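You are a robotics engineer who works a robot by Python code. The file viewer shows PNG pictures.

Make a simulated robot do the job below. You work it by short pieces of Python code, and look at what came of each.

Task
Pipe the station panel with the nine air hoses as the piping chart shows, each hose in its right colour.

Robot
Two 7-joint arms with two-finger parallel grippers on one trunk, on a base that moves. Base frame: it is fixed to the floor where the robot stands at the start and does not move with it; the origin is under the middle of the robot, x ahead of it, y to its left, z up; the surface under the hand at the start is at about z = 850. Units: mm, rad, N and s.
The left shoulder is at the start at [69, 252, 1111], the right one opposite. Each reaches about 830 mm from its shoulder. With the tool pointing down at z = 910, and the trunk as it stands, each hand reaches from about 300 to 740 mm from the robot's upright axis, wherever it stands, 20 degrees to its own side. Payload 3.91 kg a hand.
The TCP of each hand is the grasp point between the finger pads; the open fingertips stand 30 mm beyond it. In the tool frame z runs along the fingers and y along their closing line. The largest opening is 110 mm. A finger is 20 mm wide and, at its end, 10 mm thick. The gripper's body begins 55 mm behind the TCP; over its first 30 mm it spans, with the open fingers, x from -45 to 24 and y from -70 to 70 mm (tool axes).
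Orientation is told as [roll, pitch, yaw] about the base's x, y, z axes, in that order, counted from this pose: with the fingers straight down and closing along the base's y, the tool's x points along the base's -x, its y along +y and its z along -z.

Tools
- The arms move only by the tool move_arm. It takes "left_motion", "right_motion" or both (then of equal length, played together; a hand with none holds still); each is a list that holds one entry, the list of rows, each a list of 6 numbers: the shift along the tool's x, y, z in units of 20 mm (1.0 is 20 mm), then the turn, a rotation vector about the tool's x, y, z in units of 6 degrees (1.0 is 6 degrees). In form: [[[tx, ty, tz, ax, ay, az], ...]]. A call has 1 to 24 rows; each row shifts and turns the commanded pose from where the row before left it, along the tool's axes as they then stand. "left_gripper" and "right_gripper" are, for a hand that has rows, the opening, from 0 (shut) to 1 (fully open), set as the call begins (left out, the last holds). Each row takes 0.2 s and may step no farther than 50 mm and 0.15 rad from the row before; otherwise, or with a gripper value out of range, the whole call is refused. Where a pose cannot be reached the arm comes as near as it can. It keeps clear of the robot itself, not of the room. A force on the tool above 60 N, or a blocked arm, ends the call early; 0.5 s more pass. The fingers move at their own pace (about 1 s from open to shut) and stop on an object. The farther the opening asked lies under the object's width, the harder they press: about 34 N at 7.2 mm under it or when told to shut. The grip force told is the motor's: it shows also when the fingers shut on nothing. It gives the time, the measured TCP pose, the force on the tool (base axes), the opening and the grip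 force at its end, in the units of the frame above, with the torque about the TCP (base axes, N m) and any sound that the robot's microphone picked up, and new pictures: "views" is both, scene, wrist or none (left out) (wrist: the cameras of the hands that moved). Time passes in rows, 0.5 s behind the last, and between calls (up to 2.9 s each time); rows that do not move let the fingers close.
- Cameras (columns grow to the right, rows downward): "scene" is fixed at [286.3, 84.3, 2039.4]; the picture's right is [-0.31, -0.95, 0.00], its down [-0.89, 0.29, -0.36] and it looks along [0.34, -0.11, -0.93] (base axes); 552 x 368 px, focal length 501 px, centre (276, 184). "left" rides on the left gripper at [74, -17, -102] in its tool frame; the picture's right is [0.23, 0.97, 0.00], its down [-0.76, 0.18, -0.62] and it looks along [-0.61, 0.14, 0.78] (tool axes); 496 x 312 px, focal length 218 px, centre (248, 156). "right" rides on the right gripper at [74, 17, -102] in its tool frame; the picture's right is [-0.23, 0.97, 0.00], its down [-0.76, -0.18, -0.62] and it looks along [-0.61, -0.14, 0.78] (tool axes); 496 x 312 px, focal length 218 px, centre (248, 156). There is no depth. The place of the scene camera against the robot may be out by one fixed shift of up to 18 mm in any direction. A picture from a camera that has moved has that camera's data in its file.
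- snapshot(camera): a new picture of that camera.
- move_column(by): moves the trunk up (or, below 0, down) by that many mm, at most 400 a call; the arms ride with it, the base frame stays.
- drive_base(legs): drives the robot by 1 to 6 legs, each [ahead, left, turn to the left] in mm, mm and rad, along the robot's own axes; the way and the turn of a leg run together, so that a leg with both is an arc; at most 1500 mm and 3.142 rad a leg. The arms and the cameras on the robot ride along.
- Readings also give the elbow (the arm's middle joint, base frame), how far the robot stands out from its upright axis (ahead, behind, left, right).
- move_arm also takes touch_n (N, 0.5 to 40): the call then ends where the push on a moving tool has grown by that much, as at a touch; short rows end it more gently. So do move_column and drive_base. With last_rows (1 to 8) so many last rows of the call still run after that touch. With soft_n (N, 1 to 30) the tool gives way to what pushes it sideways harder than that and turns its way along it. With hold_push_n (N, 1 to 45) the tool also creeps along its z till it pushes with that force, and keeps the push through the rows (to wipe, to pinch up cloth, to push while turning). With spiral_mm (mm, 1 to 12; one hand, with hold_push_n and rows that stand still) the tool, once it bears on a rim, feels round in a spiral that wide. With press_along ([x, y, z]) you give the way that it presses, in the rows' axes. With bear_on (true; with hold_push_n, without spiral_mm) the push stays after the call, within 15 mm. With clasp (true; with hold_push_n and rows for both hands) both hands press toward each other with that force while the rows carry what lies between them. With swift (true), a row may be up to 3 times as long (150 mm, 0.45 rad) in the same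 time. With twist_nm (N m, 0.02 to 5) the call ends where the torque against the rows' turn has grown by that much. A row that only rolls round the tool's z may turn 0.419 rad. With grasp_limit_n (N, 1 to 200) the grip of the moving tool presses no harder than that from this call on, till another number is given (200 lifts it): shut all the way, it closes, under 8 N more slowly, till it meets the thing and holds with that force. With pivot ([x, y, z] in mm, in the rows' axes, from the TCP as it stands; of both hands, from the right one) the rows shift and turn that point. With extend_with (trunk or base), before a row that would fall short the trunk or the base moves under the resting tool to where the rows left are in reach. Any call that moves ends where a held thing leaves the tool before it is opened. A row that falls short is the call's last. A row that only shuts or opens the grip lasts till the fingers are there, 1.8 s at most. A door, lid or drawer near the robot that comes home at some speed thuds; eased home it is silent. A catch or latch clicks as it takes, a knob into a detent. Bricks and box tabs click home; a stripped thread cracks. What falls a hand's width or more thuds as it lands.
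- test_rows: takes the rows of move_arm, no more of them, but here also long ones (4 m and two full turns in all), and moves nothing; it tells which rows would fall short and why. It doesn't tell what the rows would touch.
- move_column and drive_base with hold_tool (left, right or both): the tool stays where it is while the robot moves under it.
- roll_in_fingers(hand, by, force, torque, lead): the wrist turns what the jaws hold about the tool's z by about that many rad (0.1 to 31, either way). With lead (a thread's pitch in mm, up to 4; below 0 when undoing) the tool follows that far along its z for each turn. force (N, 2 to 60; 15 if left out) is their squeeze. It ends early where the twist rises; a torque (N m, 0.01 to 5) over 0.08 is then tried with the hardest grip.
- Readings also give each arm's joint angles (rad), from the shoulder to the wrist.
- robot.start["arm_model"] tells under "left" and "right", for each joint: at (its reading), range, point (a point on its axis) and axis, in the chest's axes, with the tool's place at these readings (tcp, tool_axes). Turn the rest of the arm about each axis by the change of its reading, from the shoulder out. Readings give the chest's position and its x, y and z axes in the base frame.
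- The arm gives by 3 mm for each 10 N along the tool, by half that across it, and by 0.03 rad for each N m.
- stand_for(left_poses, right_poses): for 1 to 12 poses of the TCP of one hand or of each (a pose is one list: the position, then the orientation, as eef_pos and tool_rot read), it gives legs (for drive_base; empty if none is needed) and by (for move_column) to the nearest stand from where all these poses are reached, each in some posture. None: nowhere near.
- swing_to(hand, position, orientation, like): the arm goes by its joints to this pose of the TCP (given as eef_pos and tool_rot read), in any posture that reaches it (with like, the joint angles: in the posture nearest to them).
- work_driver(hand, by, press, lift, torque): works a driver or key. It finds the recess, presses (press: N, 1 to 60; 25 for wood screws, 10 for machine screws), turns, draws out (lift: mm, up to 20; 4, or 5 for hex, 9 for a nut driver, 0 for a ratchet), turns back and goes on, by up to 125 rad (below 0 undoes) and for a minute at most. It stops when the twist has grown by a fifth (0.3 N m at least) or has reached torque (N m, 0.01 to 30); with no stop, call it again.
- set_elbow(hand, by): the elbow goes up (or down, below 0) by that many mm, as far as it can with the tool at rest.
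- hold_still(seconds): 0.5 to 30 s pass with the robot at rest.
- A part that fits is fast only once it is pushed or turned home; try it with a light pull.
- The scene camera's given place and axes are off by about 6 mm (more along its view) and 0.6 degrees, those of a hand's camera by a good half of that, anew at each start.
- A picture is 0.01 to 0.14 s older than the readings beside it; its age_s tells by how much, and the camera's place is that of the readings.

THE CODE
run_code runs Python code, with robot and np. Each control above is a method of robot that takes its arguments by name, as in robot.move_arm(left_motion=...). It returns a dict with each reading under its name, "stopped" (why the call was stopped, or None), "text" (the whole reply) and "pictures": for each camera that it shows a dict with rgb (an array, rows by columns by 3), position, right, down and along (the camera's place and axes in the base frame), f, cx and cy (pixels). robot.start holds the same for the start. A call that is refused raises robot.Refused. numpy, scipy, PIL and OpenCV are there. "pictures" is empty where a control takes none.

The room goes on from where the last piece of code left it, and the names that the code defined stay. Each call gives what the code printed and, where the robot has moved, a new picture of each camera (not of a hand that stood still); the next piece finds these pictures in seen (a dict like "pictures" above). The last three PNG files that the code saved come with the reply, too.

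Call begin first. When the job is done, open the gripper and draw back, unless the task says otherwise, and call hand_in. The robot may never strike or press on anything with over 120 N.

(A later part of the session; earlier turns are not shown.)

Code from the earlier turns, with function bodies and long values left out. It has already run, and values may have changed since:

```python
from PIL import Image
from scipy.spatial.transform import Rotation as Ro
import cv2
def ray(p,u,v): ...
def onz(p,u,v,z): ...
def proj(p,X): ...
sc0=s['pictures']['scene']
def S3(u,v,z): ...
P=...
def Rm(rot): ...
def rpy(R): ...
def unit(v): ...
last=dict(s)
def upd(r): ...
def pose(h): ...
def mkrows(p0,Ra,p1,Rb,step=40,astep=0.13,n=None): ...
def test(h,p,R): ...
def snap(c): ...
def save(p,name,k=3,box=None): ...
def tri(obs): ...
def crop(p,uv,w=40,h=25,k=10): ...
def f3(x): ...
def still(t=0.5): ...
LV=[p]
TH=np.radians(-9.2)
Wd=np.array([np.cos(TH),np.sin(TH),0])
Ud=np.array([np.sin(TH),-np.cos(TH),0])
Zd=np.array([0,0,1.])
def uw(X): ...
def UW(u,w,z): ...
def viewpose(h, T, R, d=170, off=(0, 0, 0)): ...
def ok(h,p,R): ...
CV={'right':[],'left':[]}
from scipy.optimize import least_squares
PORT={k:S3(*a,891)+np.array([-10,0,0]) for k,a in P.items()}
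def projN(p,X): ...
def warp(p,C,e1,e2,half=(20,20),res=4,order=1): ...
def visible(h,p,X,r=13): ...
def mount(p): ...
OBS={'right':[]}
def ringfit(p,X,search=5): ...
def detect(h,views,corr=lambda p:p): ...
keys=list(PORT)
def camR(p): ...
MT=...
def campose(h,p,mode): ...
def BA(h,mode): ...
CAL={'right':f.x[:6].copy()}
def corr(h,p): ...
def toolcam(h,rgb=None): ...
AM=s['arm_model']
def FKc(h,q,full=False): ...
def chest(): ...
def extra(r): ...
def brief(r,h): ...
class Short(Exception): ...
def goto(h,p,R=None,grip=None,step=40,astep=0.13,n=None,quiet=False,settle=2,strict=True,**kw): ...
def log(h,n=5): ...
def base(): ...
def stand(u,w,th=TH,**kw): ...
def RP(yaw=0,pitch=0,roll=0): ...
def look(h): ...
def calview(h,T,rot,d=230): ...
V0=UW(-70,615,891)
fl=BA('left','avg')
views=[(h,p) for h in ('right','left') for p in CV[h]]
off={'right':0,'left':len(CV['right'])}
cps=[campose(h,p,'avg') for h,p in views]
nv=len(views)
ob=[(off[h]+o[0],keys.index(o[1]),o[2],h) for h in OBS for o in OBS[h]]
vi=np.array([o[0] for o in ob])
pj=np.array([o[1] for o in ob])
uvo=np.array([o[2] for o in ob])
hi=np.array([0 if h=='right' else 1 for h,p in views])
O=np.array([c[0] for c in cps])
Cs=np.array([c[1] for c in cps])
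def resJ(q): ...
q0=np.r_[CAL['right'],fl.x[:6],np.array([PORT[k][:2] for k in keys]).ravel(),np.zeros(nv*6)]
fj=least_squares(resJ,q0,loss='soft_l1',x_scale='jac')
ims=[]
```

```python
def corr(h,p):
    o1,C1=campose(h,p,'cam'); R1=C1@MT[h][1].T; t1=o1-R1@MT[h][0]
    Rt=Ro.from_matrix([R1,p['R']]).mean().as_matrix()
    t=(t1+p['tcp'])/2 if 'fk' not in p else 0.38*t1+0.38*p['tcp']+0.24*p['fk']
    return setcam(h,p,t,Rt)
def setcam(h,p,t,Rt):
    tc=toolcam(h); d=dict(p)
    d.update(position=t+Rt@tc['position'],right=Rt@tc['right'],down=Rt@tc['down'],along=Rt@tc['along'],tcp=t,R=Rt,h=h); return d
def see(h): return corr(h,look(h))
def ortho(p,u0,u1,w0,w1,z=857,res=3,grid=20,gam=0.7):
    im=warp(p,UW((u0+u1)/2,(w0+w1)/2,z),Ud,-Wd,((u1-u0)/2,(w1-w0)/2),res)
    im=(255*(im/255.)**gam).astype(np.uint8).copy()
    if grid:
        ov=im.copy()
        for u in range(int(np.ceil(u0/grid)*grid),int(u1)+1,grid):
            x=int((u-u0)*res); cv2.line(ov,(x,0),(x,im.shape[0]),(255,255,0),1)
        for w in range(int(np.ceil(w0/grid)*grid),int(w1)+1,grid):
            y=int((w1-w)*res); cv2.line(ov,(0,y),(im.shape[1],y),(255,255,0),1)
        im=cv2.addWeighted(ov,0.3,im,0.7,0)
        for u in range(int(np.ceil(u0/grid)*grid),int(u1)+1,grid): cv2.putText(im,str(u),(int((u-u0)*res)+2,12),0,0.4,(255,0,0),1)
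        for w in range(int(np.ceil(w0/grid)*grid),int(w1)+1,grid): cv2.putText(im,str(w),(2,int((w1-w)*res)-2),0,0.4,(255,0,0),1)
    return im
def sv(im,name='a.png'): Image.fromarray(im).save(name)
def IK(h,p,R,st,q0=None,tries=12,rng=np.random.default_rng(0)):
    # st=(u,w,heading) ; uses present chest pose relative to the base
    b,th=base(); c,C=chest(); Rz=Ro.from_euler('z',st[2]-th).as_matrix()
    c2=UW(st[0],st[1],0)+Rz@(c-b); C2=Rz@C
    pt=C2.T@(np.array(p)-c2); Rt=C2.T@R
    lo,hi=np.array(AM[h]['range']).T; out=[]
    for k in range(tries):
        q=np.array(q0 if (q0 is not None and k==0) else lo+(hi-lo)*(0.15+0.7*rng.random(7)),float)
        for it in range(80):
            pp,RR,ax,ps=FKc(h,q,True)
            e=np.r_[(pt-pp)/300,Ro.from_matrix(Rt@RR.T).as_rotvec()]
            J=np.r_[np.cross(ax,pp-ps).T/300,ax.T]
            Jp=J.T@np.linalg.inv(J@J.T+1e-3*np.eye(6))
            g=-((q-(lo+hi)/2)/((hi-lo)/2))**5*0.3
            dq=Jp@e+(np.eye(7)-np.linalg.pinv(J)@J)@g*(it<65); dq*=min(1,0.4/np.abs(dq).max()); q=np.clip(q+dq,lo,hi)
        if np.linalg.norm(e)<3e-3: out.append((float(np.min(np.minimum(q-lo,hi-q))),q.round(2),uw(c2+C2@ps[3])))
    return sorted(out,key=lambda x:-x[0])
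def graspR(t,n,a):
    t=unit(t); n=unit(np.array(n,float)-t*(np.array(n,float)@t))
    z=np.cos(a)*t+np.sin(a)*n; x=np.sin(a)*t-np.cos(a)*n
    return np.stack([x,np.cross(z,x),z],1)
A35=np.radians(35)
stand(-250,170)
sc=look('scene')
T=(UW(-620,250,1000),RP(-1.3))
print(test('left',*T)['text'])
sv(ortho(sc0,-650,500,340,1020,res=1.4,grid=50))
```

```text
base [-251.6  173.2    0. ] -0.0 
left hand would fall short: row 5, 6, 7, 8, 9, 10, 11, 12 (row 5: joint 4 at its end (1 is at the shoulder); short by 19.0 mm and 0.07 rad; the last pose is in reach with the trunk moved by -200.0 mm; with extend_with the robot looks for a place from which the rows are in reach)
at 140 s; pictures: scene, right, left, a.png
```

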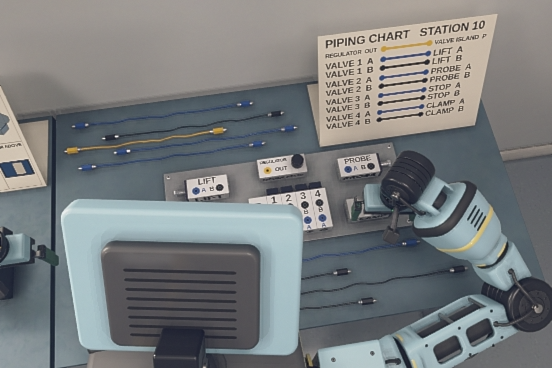

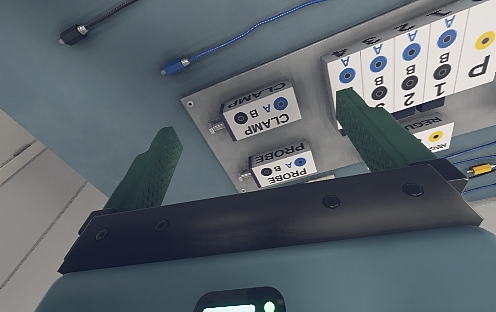

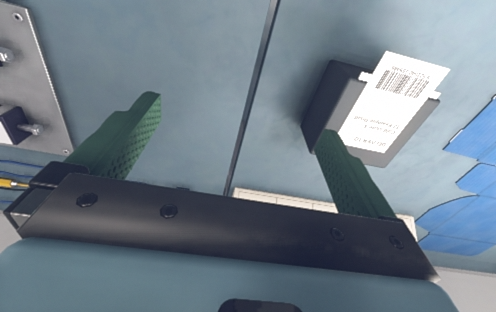

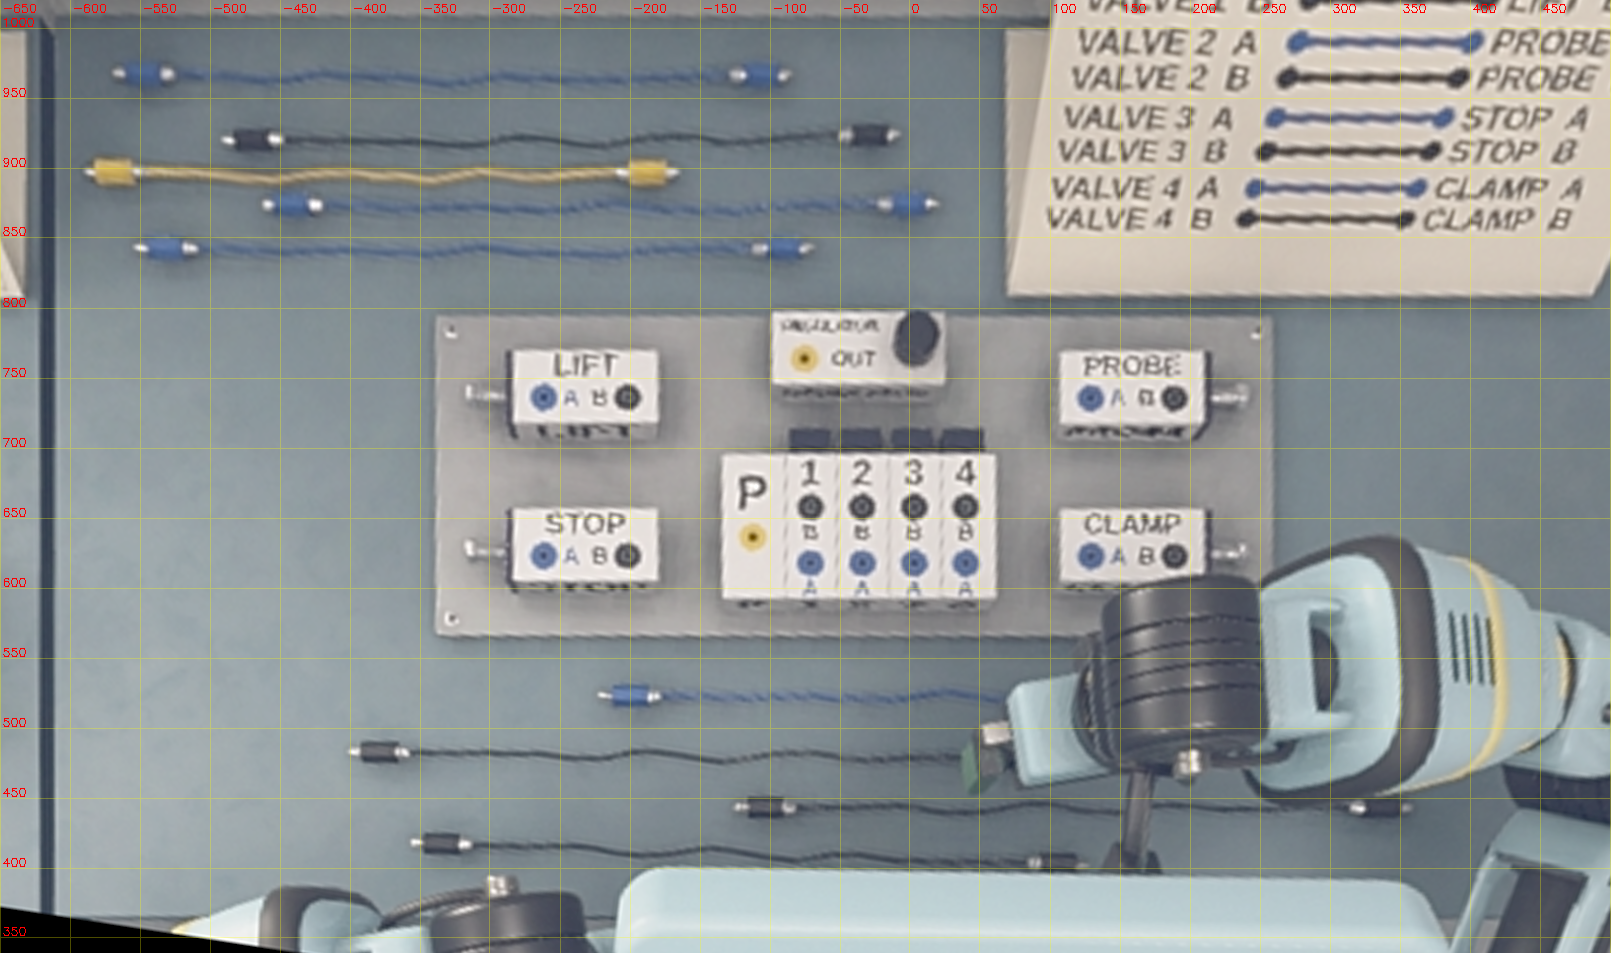

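```python
def rs(q):
    C=camR(sc0)@Ro.from_rotvec(q[3:]).as_matrix(); o=sc0['position']+q[:3]
    out=[]
    for k,a in P.items():
        d=C.T@(PORT[k]-o); out+=list(np.array([276,184])+501.1*d[:2]/d[2]-np.array([f3(a[0]),f3(a[1])]))
    return np.r_[np.array(out)/0.3,q[:3]/12,q[3:]/0.01]
fs=least_squares(rs,np.zeros(6)); print(fs.x,np.abs(fs.fun[:36]).max()*0.3)
SC=fs.x
def scene():
    p=dict(look('scene')); C=camR(sc0)@Ro.from_rotvec(SC[3:]).as_matrix()
    p.update(position=sc0['position']+SC[:3],right=C[:,0],down=C[:,1],along=C[:,2]); return p
for T in [(UW(280,300,1000),RP(1.2)),(UW(300,320,1020),RP(1.0)),(UW(320,330,1020),RP(1.3))]:
    t=test('right',*T)['text']; print(t)
    if t.startswith('every'):
        goto('right',*T); p=see('right'); save(p,'a.png'); break
for wr in (173,220,250):
  for nm,h,pl,t in [('yL','right',UW(-567,889,857),-Ud),('yR','left',UW(-185,889,857),Ud)]:
    R=graspR(t,-Zd,A35); tcp=pl-R@np.array([-5,0,22])
    for du in (-300,-200,-100,0,100,200,300,400):
        o=IK(h,tcp,R,(pl@Ud+du,wr,TH),tries=3)
        if o: print(nm,wr,du,o[0])
```

```text
[-9.43851225e+00 -1.81186542e+00  2.94762452e+00 -6.59588698e-04
  5.25573193e-04  2.00562914e-03] 0.33381234520194886
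right hand would fall short: row 6, 7, 8, 9, 10, 11, 12 (row 6: joint 7 at its end (1 is at the shoulder); short by 20.0 mm and 0.105 rad; another posture of the arm reaches the last pose; with extend_with the robot looks for a place from which the rows are in reach)
right hand would fall short: row 6, 7, 8, 9, 10, 11, 12 (row 6: joint 6, 7 at its end (1 is at the shoulder); short by 8.0 mm and 0.035 rad; another posture of the arm reaches the last pose; with extend_with the robot looks for a place from which the rows are in reach)
right hand would fall short: row 5, 6, 7, 8, 9, 10, 11, 12 (row 5: joint 7 at its end (1 is at the shoulder); short by 9.0 mm and 0.052 rad; another posture of the arm reaches the last pose; with extend_with the robot looks for a place from which the rows are in reach)
yL 220 -200 (0.5678146581226824, array([ 1.79,  0.47, -1.31,  0.6 , -0.85,  1.4 , -1.62]), array([-390. ,  584.5, 1032.2]))
yL 220 -100 (0.7107541542654559, array([ 1.71,  0.35, -1.12,  0.75, -1.08,  1.28, -1.42]), array([-324.6,  590.1, 1010. ]))
yL 220 100 (0.1521457046917964, array([ 1.83, -0.2 , -1.26,  0.19, -0.99,  1.16, -1.49]), array([-309.2,  598.7, 1045. ]))
yR 220 -100 (0.1930771271968513, array([ 1.82, -0.18, -1.15,  0.23, -1.11,  1.16, -1.46]), array([-448.6,  600.5, 1041.7]))
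yR 220 0 (0.5904154027446323, array([ 1.76,  0.19, -1.25,  0.7 , -1.04,  1.14, -1.35]), array([-471.2,  604.7, 1017.2]))
yR 220 100 (0.7139814352605167, array([ 1.69,  0.36, -1.07,  0.76, -1.13,  1.29, -1.4 ]), array([-427.6,  589.6, 1005.4]))
yR 220 200 (0.5850086823382458, array([ 1.76,  0.47, -1.23,  0.62, -0.92,  1.41, -1.6 ]), array([-363.3,  583.5, 1026.6]))
yL 250 -300 (0.49968075389419164, array([ 1.79,  0.65, -1.36,  0.62, -0.77,  1.51, -1.73]), array([-437.5,  588.3, 1038. ]))
yL 250 -200 (0.6989523769757093, array([ 1.7 ,  0.62, -1.23,  0.92, -0.92,  1.31, -1.49]), array([-344.9,  586.8, 1017.9]))
yL 250 -100 (0.8674891508007581, array([ 1.72,  0.5 , -1.28,  1.01, -0.96,  1.14, -1.34]), array([-280.4,  604.7, 1014. ]))
yL 250 0 (0.6304061975093751, array([ 1.56,  0.23, -0.89,  0.97,  1.71, -1.22,  1.99]), array([-261.8,  611.6,  967.6]))
yL 250 100 (0.3892105801410213, array([ 1.62, -0.01, -0.9 ,  0.77,  1.62, -1.14,  2.  ]), array([-242.3,  621.6,  981.6]))
yR 250 -100 (0.4565288614351245, array([ 1.72,  0.06, -1.23,  0.78, -1.19,  1.01, -1.17]), array([-526.7,  632.9, 1006.4]))
yR 250 0 (0.6984514494233829, array([ 1.67,  0.3 , -1.15,  0.98, -1.19,  1.1 , -1.19]), array([-507.7,  620.4,  993.4]))
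yR 250 100 (0.8171996458607791, array([ 1.66,  0.49, -1.15,  1.02, -1.09,  1.19, -1.3 ]), array([-468.1,  601.8,  998.7]))
yR 250 200 (0.6769257547098539, array([ 1.67,  0.62, -1.15,  0.93, -0.99,  1.33, -1.47]), array([-406.3,  585.6, 1010.1]))
yR 250 300 (0.49548039646679487, array([ 1.77,  0.66, -1.31,  0.64, -0.81,  1.51, -1.71]), array([-316.5,  587.2, 1034.6]))
at 140 s; pictures: scene
```

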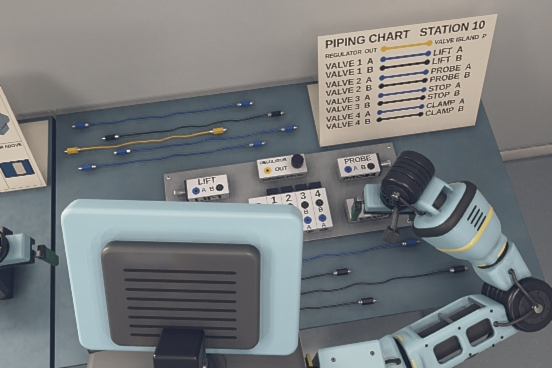

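```python
done=False
for T in [(UW(280,330,1000),RP(0.3,0.4,0.6)),(UW(280,330,1000),RP(0,0.4,0.7)),(UW(300,300,1000),RP(0,0.3,0.7)),(UW(300,300,1000),RP(-0.5,0.3,0.7)),(UW(300,300,1000),RP(0,0.,0.7))]:
    t=test('right',*T)['text']; print(t)
    if t.startswith('every'):
        goto('right',*T); p=see('right'); save(p,'a.png'); break
```

```text
right hand would fall short: row 10, 11, 12 (row 10: joint 6, 7 at its end (1 is at the shoulder); short by 14.0 mm and 0.035 rad; another posture of the arm reaches the last pose; with extend_with the robot looks for a place from which the rows are in reach)
right hand would fall short: row 12 (row 12: joint 6, 7 at its end (1 is at the shoulder); short by 13.0 mm and 0.035 rad; another posture of the arm reaches the last pose; with extend_with the robot looks for a place from which the rows are in reach)
right hand would fall short: row 11, 12 (row 11: joint 6, 7 at its end (1 is at the shoulder); short by 24.0 mm and 0.052 rad; another posture of the arm reaches the last pose; with extend_with the robot looks for a place from which the rows are in reach)
every row is in reach
right t=143 uwz [ 301.9  301.8 1000. ] rot [ 0.708  0.303 -0.658] F [-0.36, -0.34, -0.01] w 110.2 gf 0.1 q [ 2.04  2.35 -1.5   1.86 -0.8   1.83 -2.91]
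at 143 s; pictures: scene, right, a.png
```

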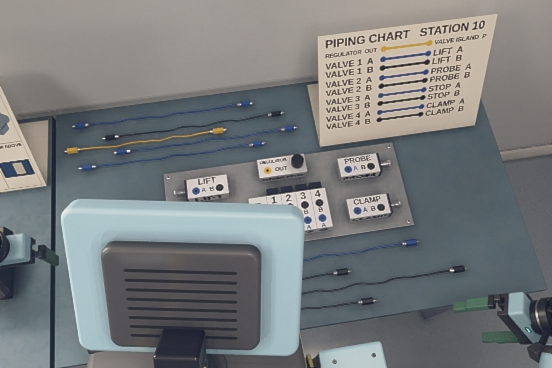

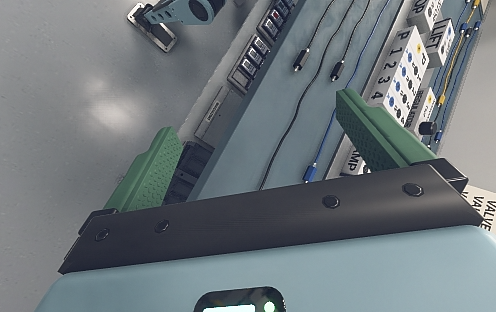

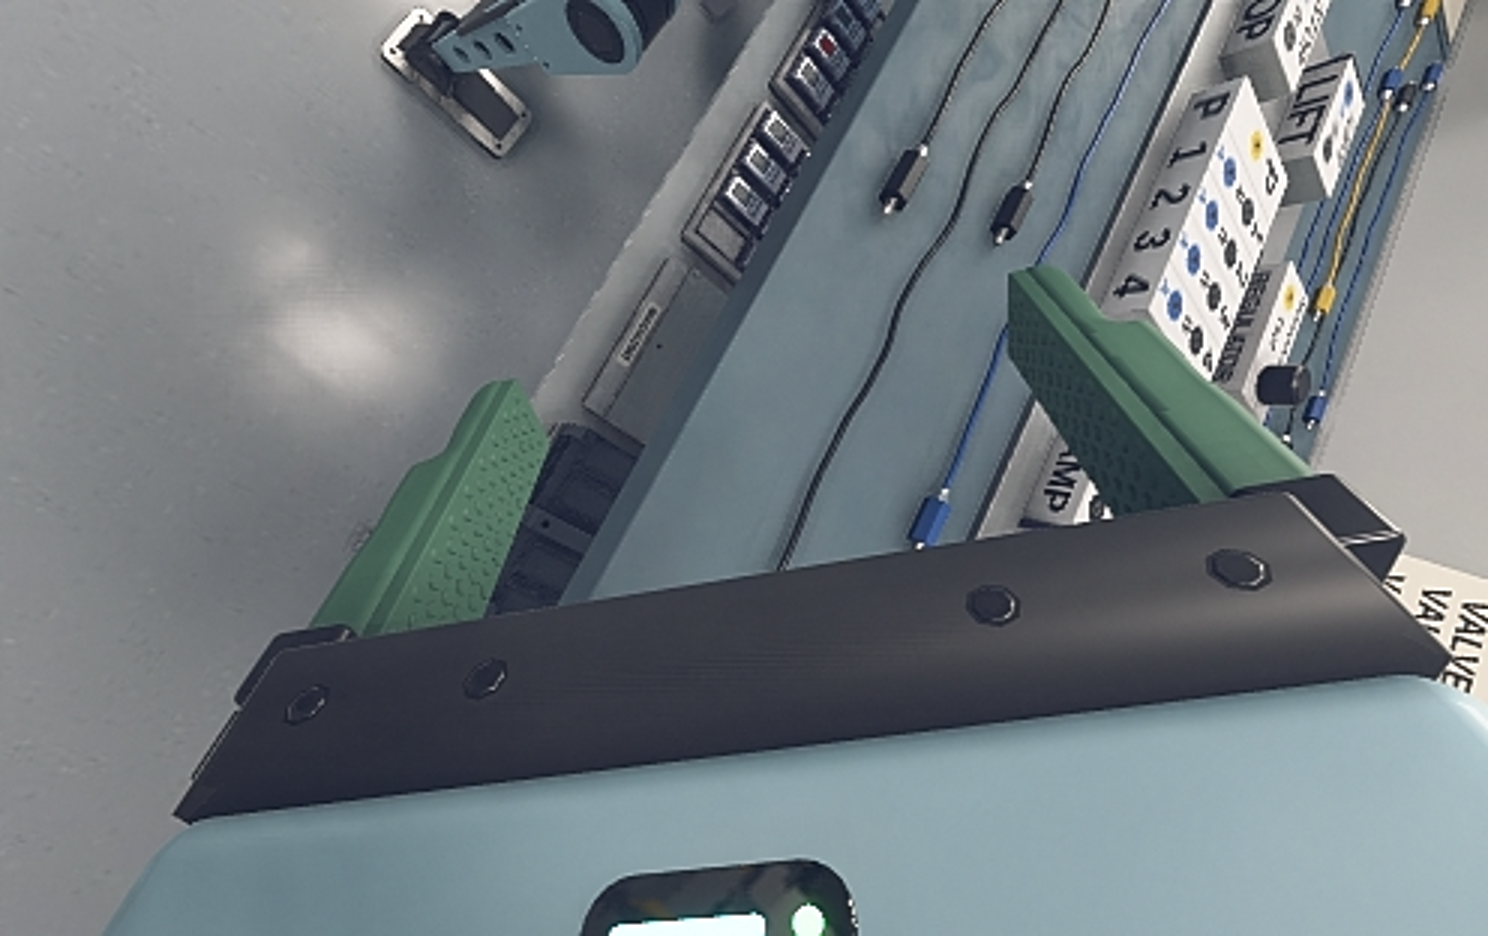

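```python
def onplane(p,u,v,n,d):
    o,dd=ray(p,u,v); return o+dd*(d-o@n)/(dd@n)
for uu in (-130,-100,-70): print('knee',uw(onplane(p,f3(643),f3(40),Ud,uu)))
print('toe',uw(onz(p,f3(530),f3(118),10)))
# shelf edge line from two views
def wz(p,u,v):
    o,d=ray(p,u,v); return np.array([o@Wd,o[2]]),np.array([d@Wd,d[2]])
for nm,a,b in (('shelf',(640,225),(800,345)),('tray',(683,238),(848,352)),('edge',(760,290),(1080,470))):
    o1,d1=wz(p,f3(a[0]),f3(a[1])); o2,d2=wz(LV[0],f3(b[0]),f3(b[1]))
    t=np.linalg.solve(np.c_[d1,-d2],o2-o1); print(nm,o1+d1*t[0],[ (o1+d1*(z-o1[1])/d1[1]).round() for z in (100,200,300,850)])
goto('right',UW(150,520,1060),RP(-0.5))
```

```text
knee [-130.   300.6  431.6]
knee [-100.   296.3  475.6]
knee [-70.  292.  519.5]
toe [-175.7  266.4   10. ]
shelf [436.00111756 255.60656617] [array([473., 100.]), array([449., 200.]), array([426., 300.]), array([296., 850.])]
tray [491.20792832 269.93906556] [array([543., 100.]), array([513., 200.]), array([482., 300.]), array([313., 850.])]
edge [361.41790249 839.37933911] [array([712., 100.]), array([665., 200.]), array([617., 300.]), array([356., 850.])]
right t=145 uwz [ 147.8  519.4 1057.7] rot [-0.001 -0.002 -0.659] F [-0.05, -0.62, 0.06] w 110.2 gf 0.0 q [ 1.8   1.44 -0.82  2.21 -1.3   1.98 -1.83]
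at 145 s; pictures: scene, right
```

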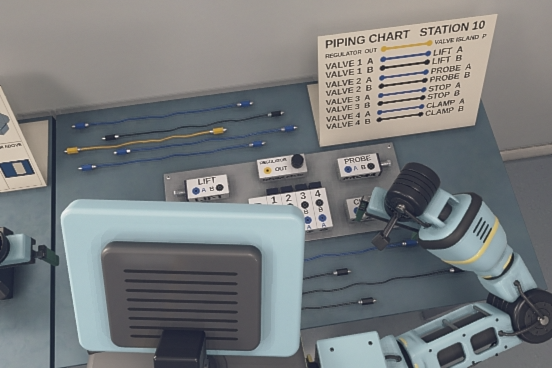

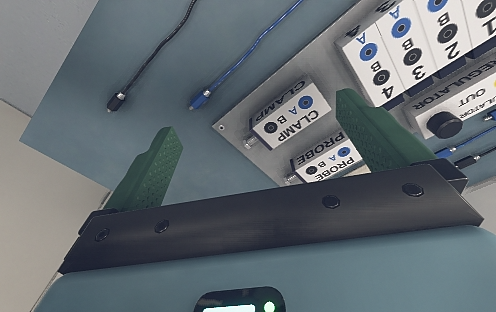

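```python
stand(-130,245)
def grasp_tcp(front,t,a=A35,clear=1.5,back=16,zaxis=857.):
    # front: centre of the body's front face; chord centre 'back' mm behind it
    t=unit([t[0],t[1],0]); R=graspR(t,-Zd,a)
    corner=np.array(front,float)-t*back; corner[2]=850+clear
    dep=zaxis-corner[2]
    corner=corner+t*(dep/np.tan(a)-dep*np.tan(a))/2
    return corner-R@np.array([-10,0,29.4]),R
tcp,R=grasp_tcp(UW(-174,889,857),Ud)
print(uw(tcp),rpy(R))
mid=(UW(-330,720,1020),RP(1.2,0.3))
print(test('left',*mid)['text'])
goto('left',*mid)
print(test('left',tcp+[0,0,50],R)['text'])
goto('left',tcp+[0,0,50],R,grip=0.5)
still(); p=see('left'); sv(ortho(p,-260,-120,830,950,res=7,grid=10))
```

```text
base [-131.5  242.8    0. ] -0.001 
[-206.3  889.   876.6] [-1.11022302e-16  9.59931089e-01  1.41022604e+00]
every row is in reach
left t=149 uwz [-329.3  718.2 1017.2] rot [1.000e-03 2.990e-01 1.038e+00] F [0.12, -0.22, -0.29] w 109.8 gf 0.0 q [ 2.45  0.86 -1.81  1.83  2.07 -1.4   2.12] 
every row is in reach
left t=151 uwz [-204.8  892.   930.2] rot [-1.000e-03  9.640e-01  1.409e+00] F [0.37, 0.2, -0.08] w 54.7 gf 0.0 q [ 1.93  0.46 -1.57  1.03  2.42 -1.04  1.82]
at 152 s; pictures: scene, right, left, a.png
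```

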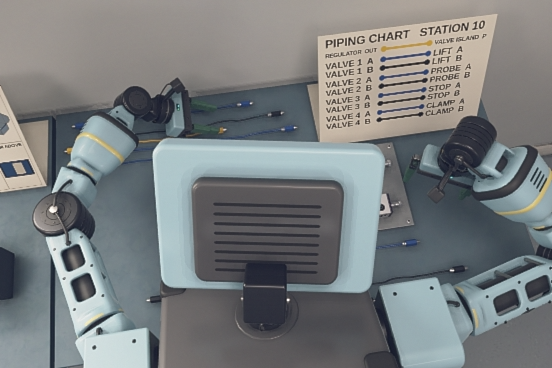

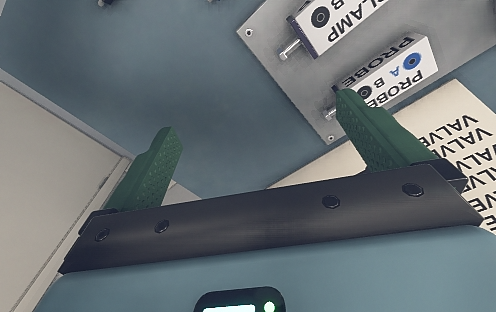

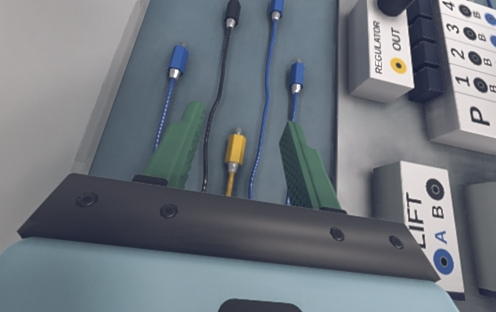

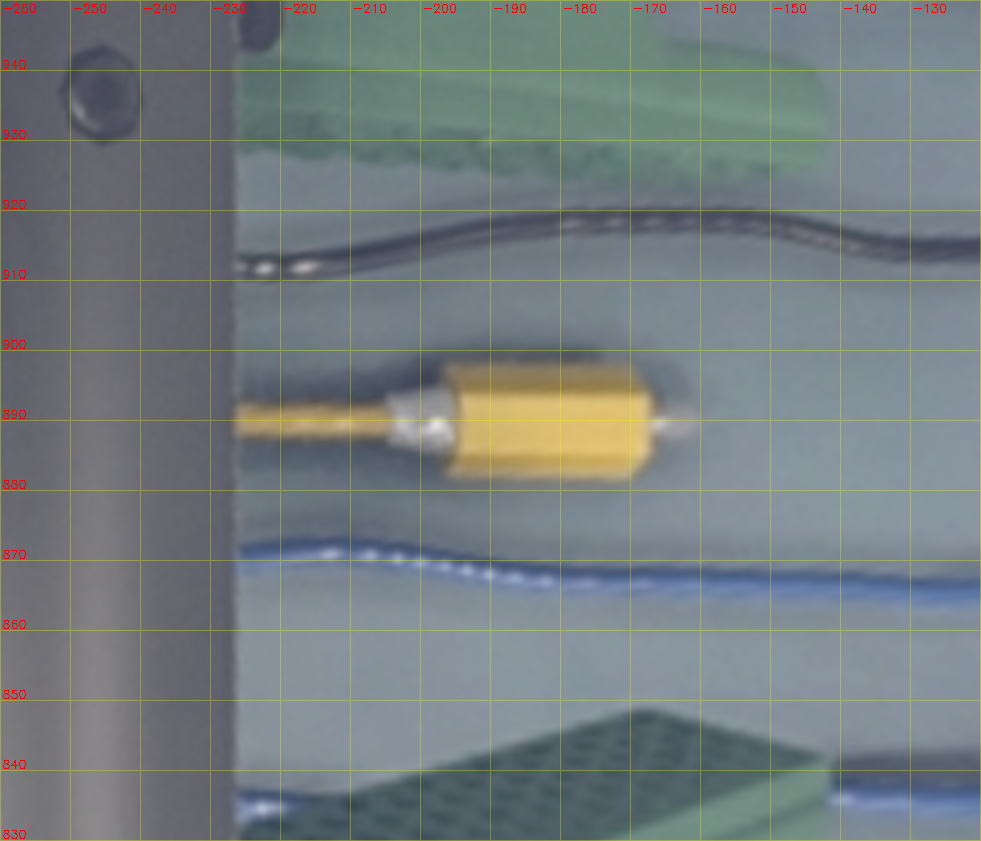

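```python
def fused(h):
    t,R=pose(h); c,C=chest(); pp,RR=FKc(h,last[h+'_joint angles']); return 0.6*t+0.4*(c+C@pp),R
def goto(h,p,R=None,grip=None,step=40,astep=0.13,n=None,quiet=False,settle=1,strict=True,start=None,**kw):
    p0,Ra=fused(h) if start is None else start
    if R is None: R=Ra
    rows=mkrows(p0,Ra,p,R,step,astep,n)+[[0.]*6]*settle
    for i in range(0,len(rows),24):
        a={h+'_motion':[rows[i:i+24]]}
        if grip is not None: a[h+'_gripper']=grip
        r=upd(robot.move_arm(**a,**kw))
        short='out of reach' in r['text']
        if r['stopped'] or short: break
    if not quiet or extra(r): brief(r,h)
    if strict and (short or (r['stopped'] and 'touch_n' not in kw)): raise Short('move fell short or stopped')
    return r
def fine(h,p,R=None,**kw):
    q=see(h); return goto(h,p,R,start=(q['tcp'],q['R']),**kw)
def grip(h,g,n=4,**kw):
    r=upd(robot.move_arm(**{h+'_motion':[[[0.]*6]*n],h+'_gripper':g},**kw)); brief(r,h); return r
def toolview(p,h,res=8):
    tc=toolcam(h,p['rgb']); uv=proj(tc,[0,0,25]); im,_=crop(p,uv,60,50,8); return im
tcp,R=grasp_tcp(UW(-169.7,890,857),Ud,back=17)
fine('left',tcp+[0,0,18],R,grip=0.21)
fine('left',tcp+[0,0,16],R)
p=see('left'); print(uw(p['tcp']),uw(tcp)); sv(ortho(p,-230,-140,860,920,res=10,grid=10))
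```

```text
left t=152 uwz [-204.   889.7  895.1] rot [0.    0.953 1.407] F [0.9, 0.7, -0.7] w 23.8 gf 0.1 q [ 1.87  0.44 -1.56  0.99  2.4  -1.03  1.78] 
left t=153 uwz [-204.1  888.7  892.3] rot [1.000e-03 9.640e-01 1.412e+00] F [0.6, 0.8, -0.3] w 23.8 gf 0.0 q [ 1.86  0.44 -1.55  0.99  2.4  -1.02  1.77] 
[-204.1  889.6  892.2] [-203.   890.   876.6]
at 153 s; pictures: scene, left, a.png
```

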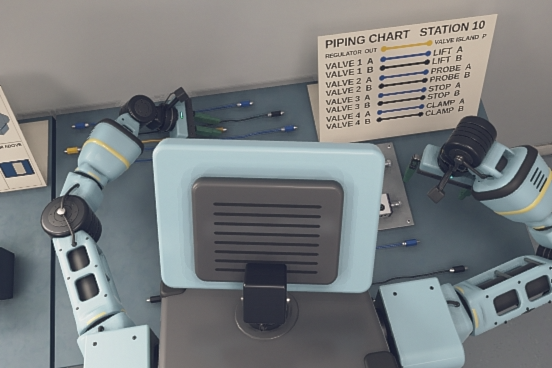

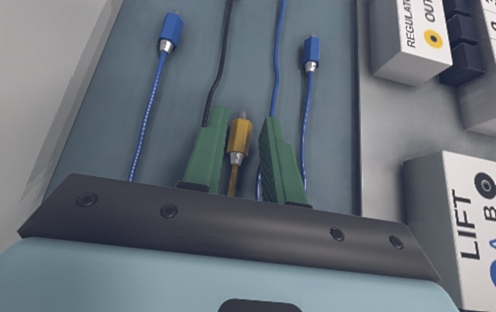

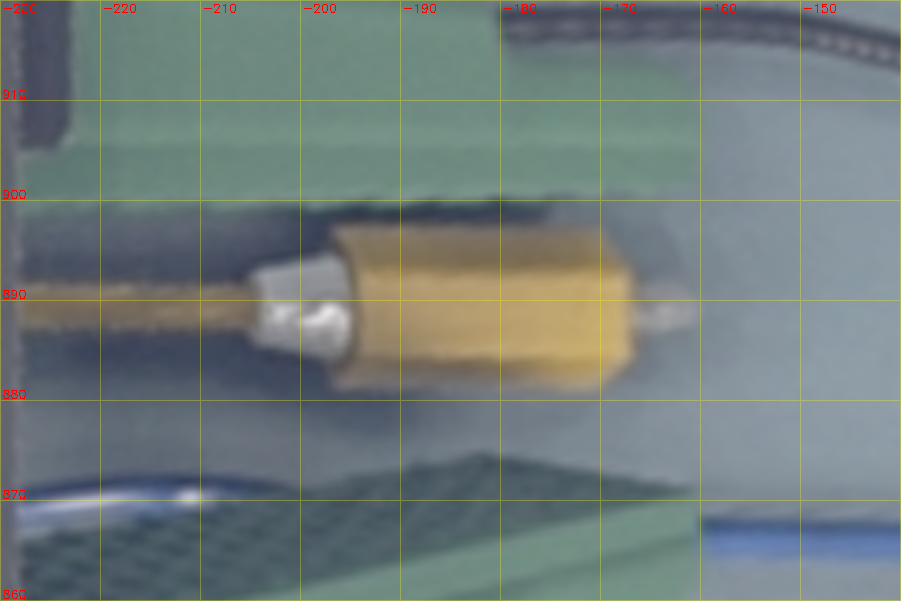

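```python
tcp,R=grasp_tcp(UW(-169.9,889.5,857),Ud,back=17)
r=fine('left',tcp+[0,0,-1],R,touch_n=4,n=4,settle=0)
still(); p=see('left'); print(uw(p['tcp']),uw(tcp),last['left_mean force'])
r=grip('left',0,n=5)
p1=see('left')
goto('left',p1['tcp']+[0,0,30],n=4)
still(); p2=see('left'); print(last['left_mean force'])
W=Image.new('RGB',(960*2,800)); W.paste(toolview(p1,'left'),(0,0)); W.paste(toolview(p2,'left'),(960,0)); W.save('a.png')
```

```text
left t=155 uwz [-201.8  889.5  877.4] rot [1.000e-03 9.640e-01 1.412e+00] F [0.0, 0.0, 0.7] w 23.4 gf 0.1 q [ 1.84  0.43 -1.54  0.97  2.4  -1.02  1.75] ["stopped in row 4 (left hand): the force on the tool changed by as much as was asked; the commanded pose now lies on the row's line, as far along as the tool got"]
[-202.5  889.7  878.1] [-203.2  889.5  876.6] [-0.1, 0.01, 1.28]
left t=157 uwz [-202.4  889.1  878. ] rot [1.000e-03 9.650e-01 1.412e+00] F [-0.12, 0.57, 2.03] w 14.4 gf 34.1 q [ 1.83  0.43 -1.54  0.97  2.4  -1.02  1.75] 
left t=158 uwz [-202.3  889.8  906.8] rot [0.004 0.961 1.413] F [0.6, -0.3, -0.1] w 14.4 gf 34.0 q [ 1.88  0.45 -1.53  1.01  2.38 -1.04  1.81] 
[-0.14, 0.04, -0.07]
at 158 s; pictures: scene, left, a.png
```

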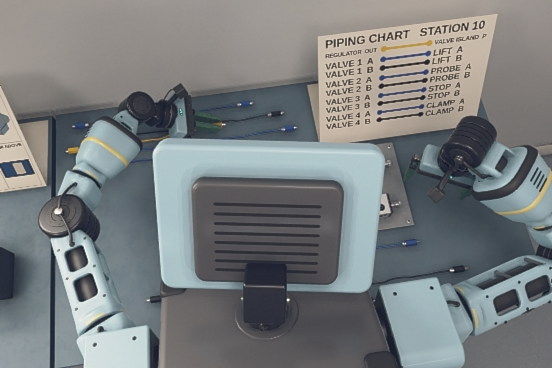

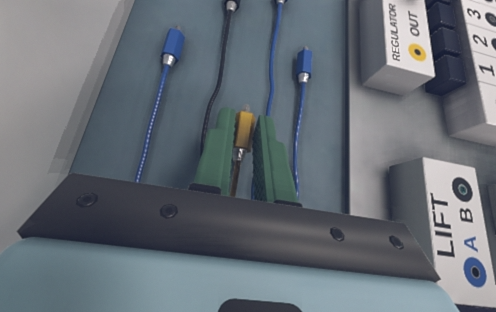

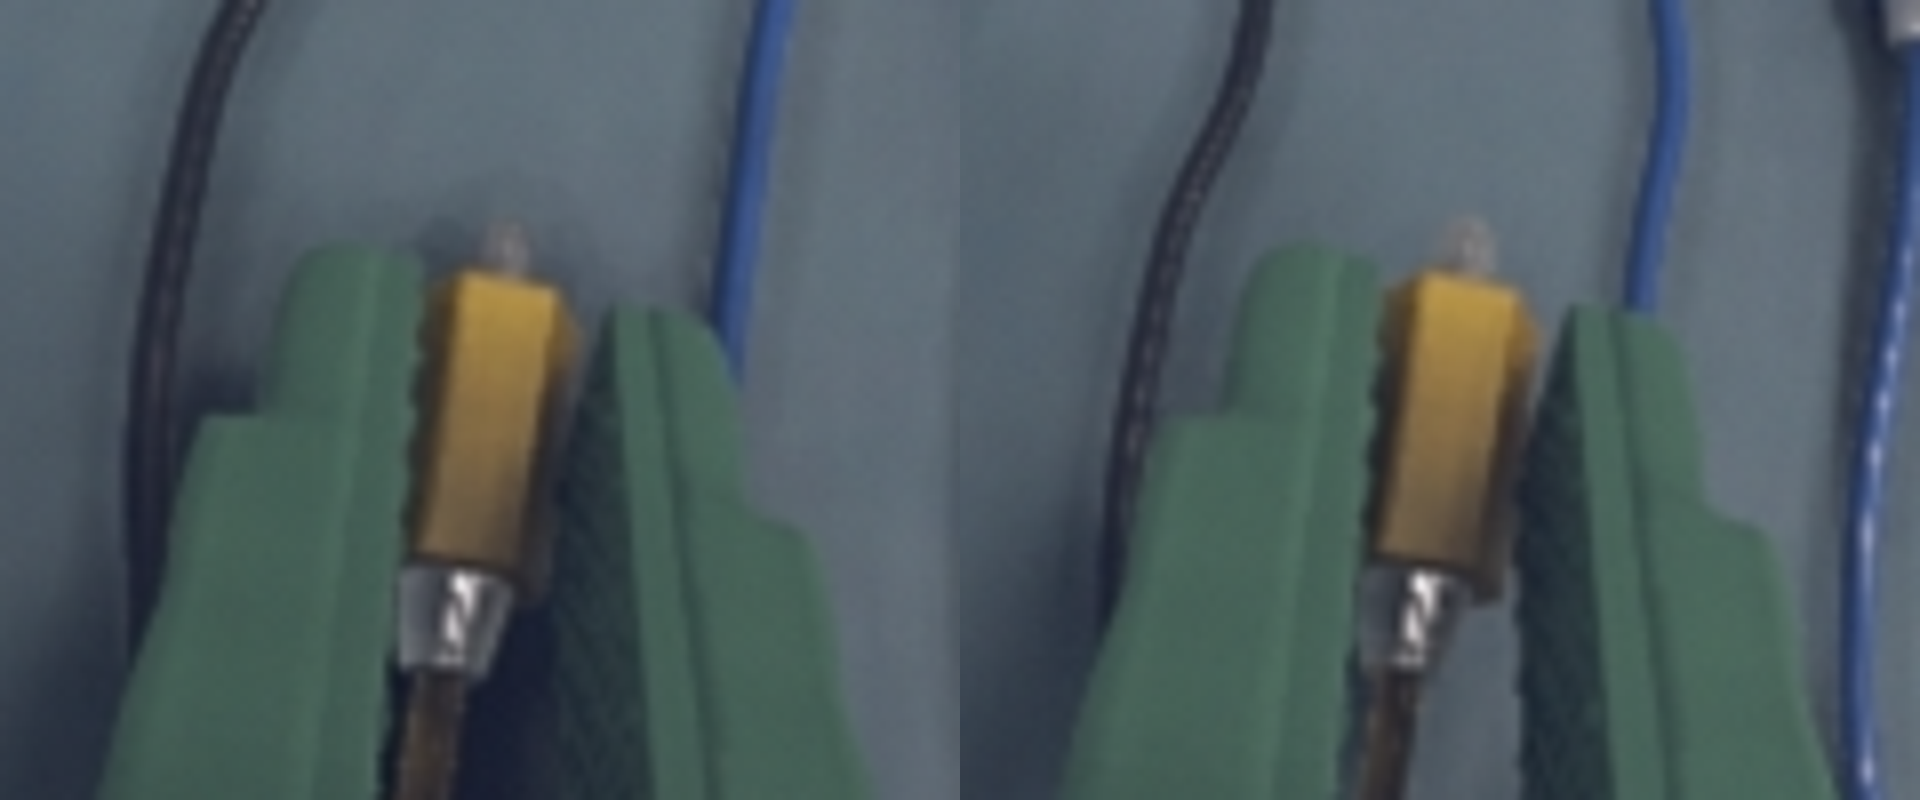

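```python
HELD={}
def record(h,p,tip,t):
    HELD[h]=dict(tip=p['R'].T@(np.array(tip)-p['tcp']),t=p['R'].T@unit(t)); print(HELD[h])
record('left',p1,UW(-160.2,889.4,857),Ud)
goto('left',UW(-230,880,1000),step=20)
goto('left',UW(-300,830,1120),step=20)
save(scene(),'a.png',2.5)
```

```text
{'tip': array([ 7.05980876, -0.08929464, 47.21510625]), 't': array([5.69670240e-01, 1.15029229e-04, 8.21873351e-01])}
left t=160 uwz [-228.8  880.9 1001. ] rot [0.    0.963 1.411] F [0.3, -0.4, -1.0] w 14.4 gf 33.7 q [ 2.03  0.56 -1.52  1.15  2.4  -1.11  1.95] 
left t=162 uwz [-298.9  828.3 1120.2] rot [0.    0.963 1.411] F [-0.3, 0.0, 0.0] w 14.4 gf 34.1 q [ 2.2   0.79 -1.45  1.35  2.43 -1.26  2.12]
at 162 s; pictures: scene, left, a.png
```

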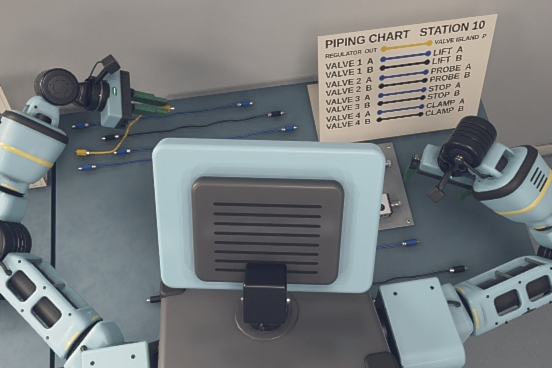

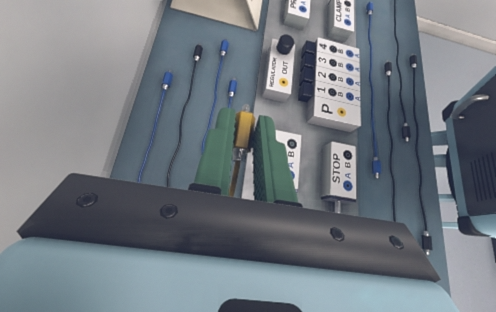

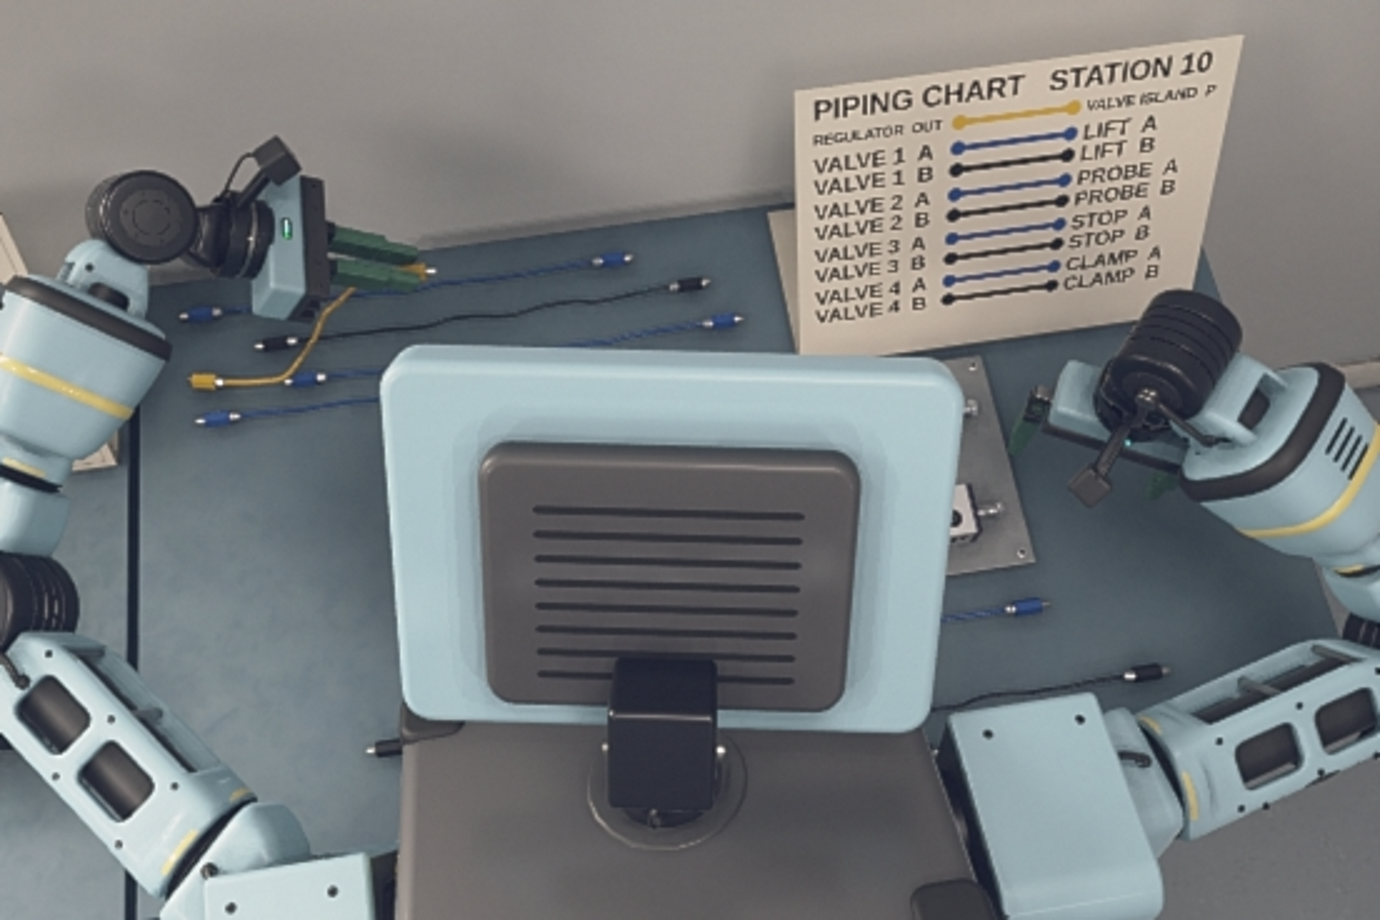

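```python
goto('left',UW(-370,810,1250),step=15)
goto('left',UW(-370,760,1290),step=15)
stand(-131,90)
still(1)
print(uw(pose('left')[0]),uw(pose('right')[0]))
# right camera to look left at the hanging hose
def lookR(h,fwd,up):
    # tool orientation such that the camera's mid-upper view axis is fwd, image-top toward 'up'
    f_t=unit([-0.40,-0.1 if h=='right' else 0.1,0.91]); x_t=unit(np.array([1.,0,0])-f_t*f_t[0])
    fwd=unit(fwd); up=unit(np.array(up,float)-fwd*(np.array(up,float)@fwd))
    return np.stack([fwd,up,np.cross(fwd,up)],1)@np.stack([f_t,x_t,np.cross(f_t,x_t)],0)
for T in [(UW(-100,560,1120),RP(0,0,1.2)),(UW(-50,560,1120),RP(0,0,1.2)),(UW(0,560,1100),RP(0,0,1.2))]:
    t=test('right',*T)['text']; print(t)
save(scene(),'a.png',2.5)
```

```text
left t=164 uwz [-371.7  809.4 1246.7] rot [0.    0.963 1.411] F [0.3, -0.5, 0.1] w 14.4 gf 33.8 q [ 2.45  0.78 -1.4   1.1   2.5  -1.6   2.18] 
left t=166 uwz [-370.6  760.1 1291.9] rot [0.    0.963 1.411] F [-0.1, -0.1, -0.6] w 14.4 gf 34.4 q [ 2.53  0.85 -1.35  1.24  2.52 -1.6   2.33] 
base [-127.6   89.2    0. ] -0.007 
[-370.   608.8 1290.9] [ 269.9  436.9 1057.3]
every row is in reach
every row is in reach
every row is in reach
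at 171 s; pictures: scene, right, left, a.png
```

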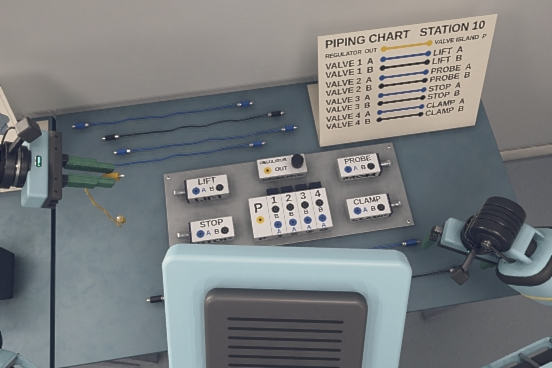

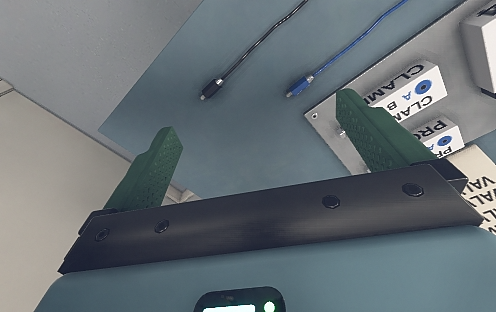

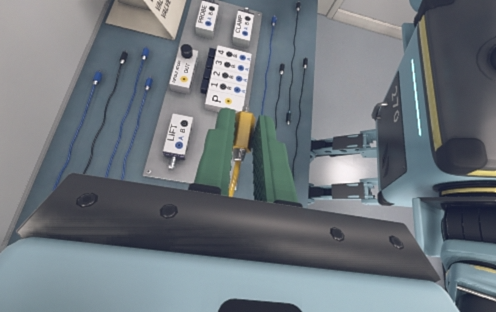

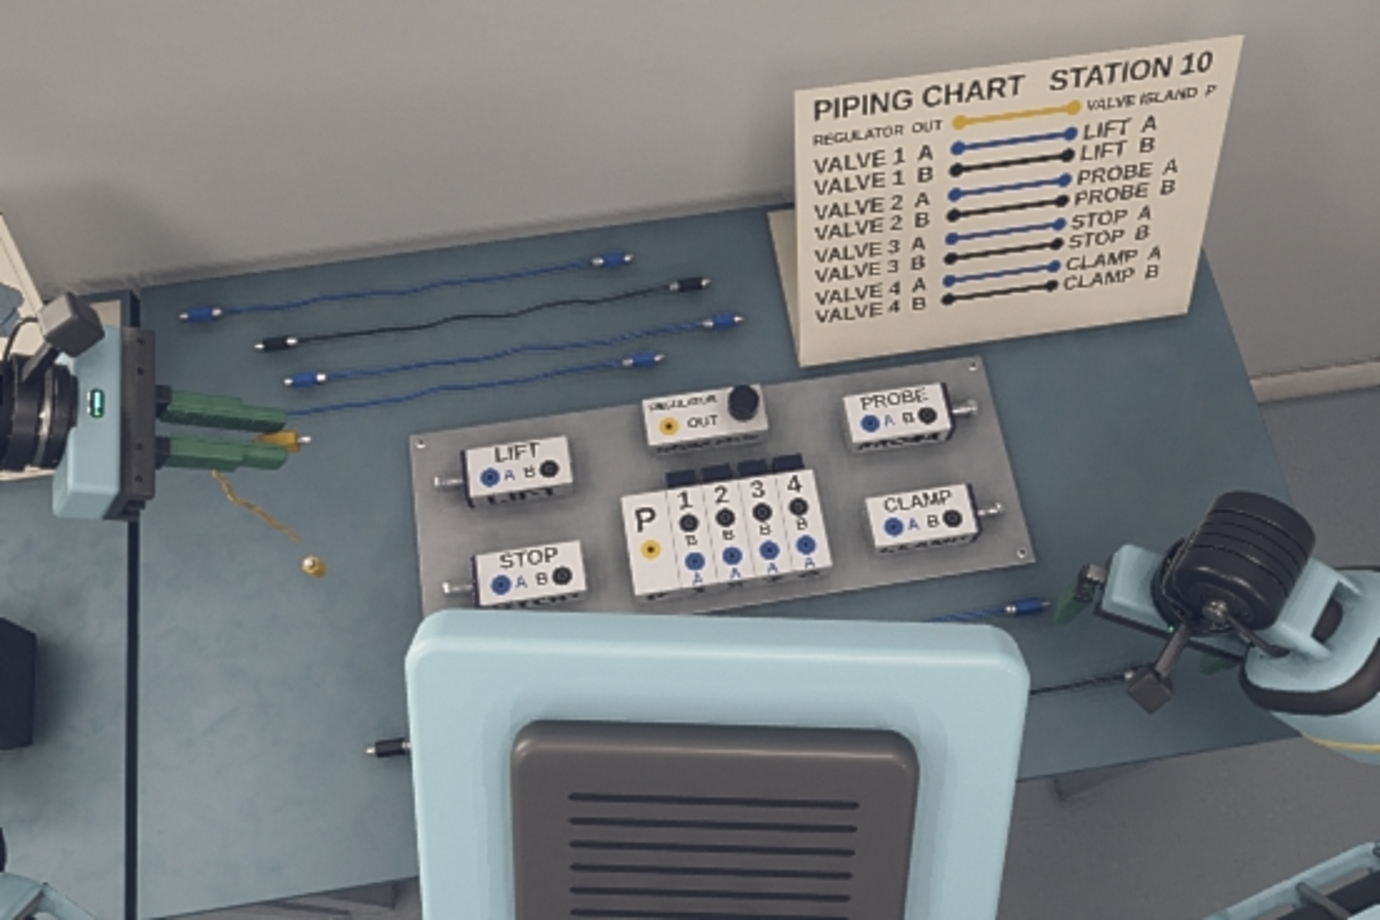

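```python
goto('left',UW(-200,620,1370),step=12)
Rr=graspR(-Zd,unit(-Ud+0.6*Wd),A35)
T=(UW(-60,500,1090),Rr)
print(test('right',*T)['text'])
goto('right',*T,grip=0.6)
still(2)
p=see('right'); save(p,'a.png')
for i in range(4):
    still(0.5); q=see('right'); im=q['rgb'].astype(int); m=(im[...,0]-im[...,2]>70)&(im[...,1]-im[...,2]>40); ys,xs=np.nonzero(m); print(xs.mean(),ys.mean(),len(xs))
```

```text
left t=178 uwz [-200.1  618.6 1370. ] rot [1.000e-03 9.630e-01 1.413e+00] F [-0.3, -0.2, 0.4] w 14.4 gf 34.5 q [ 2.62  0.42 -1.27  0.99  2.42 -1.52  2.53] 
every row is in reach
right t=182 uwz [ -59.7  501.2 1088.9] rot [-0.004 -0.609  0.872] F [0.3, 0.9, 1.4] w 65.9 gf 0.1 q [ 1.93  0.62 -0.92  2.26 -1.63  1.57 -2.6 ] 
338.1517857142857 131.02678571428572 672
338.5112107623318 130.5321375186846 669
328.74506283662475 129.01615798922802 557
324.88929219600726 129.31760435571687 551
at 189 s; pictures: scene, right, left, a.png
```

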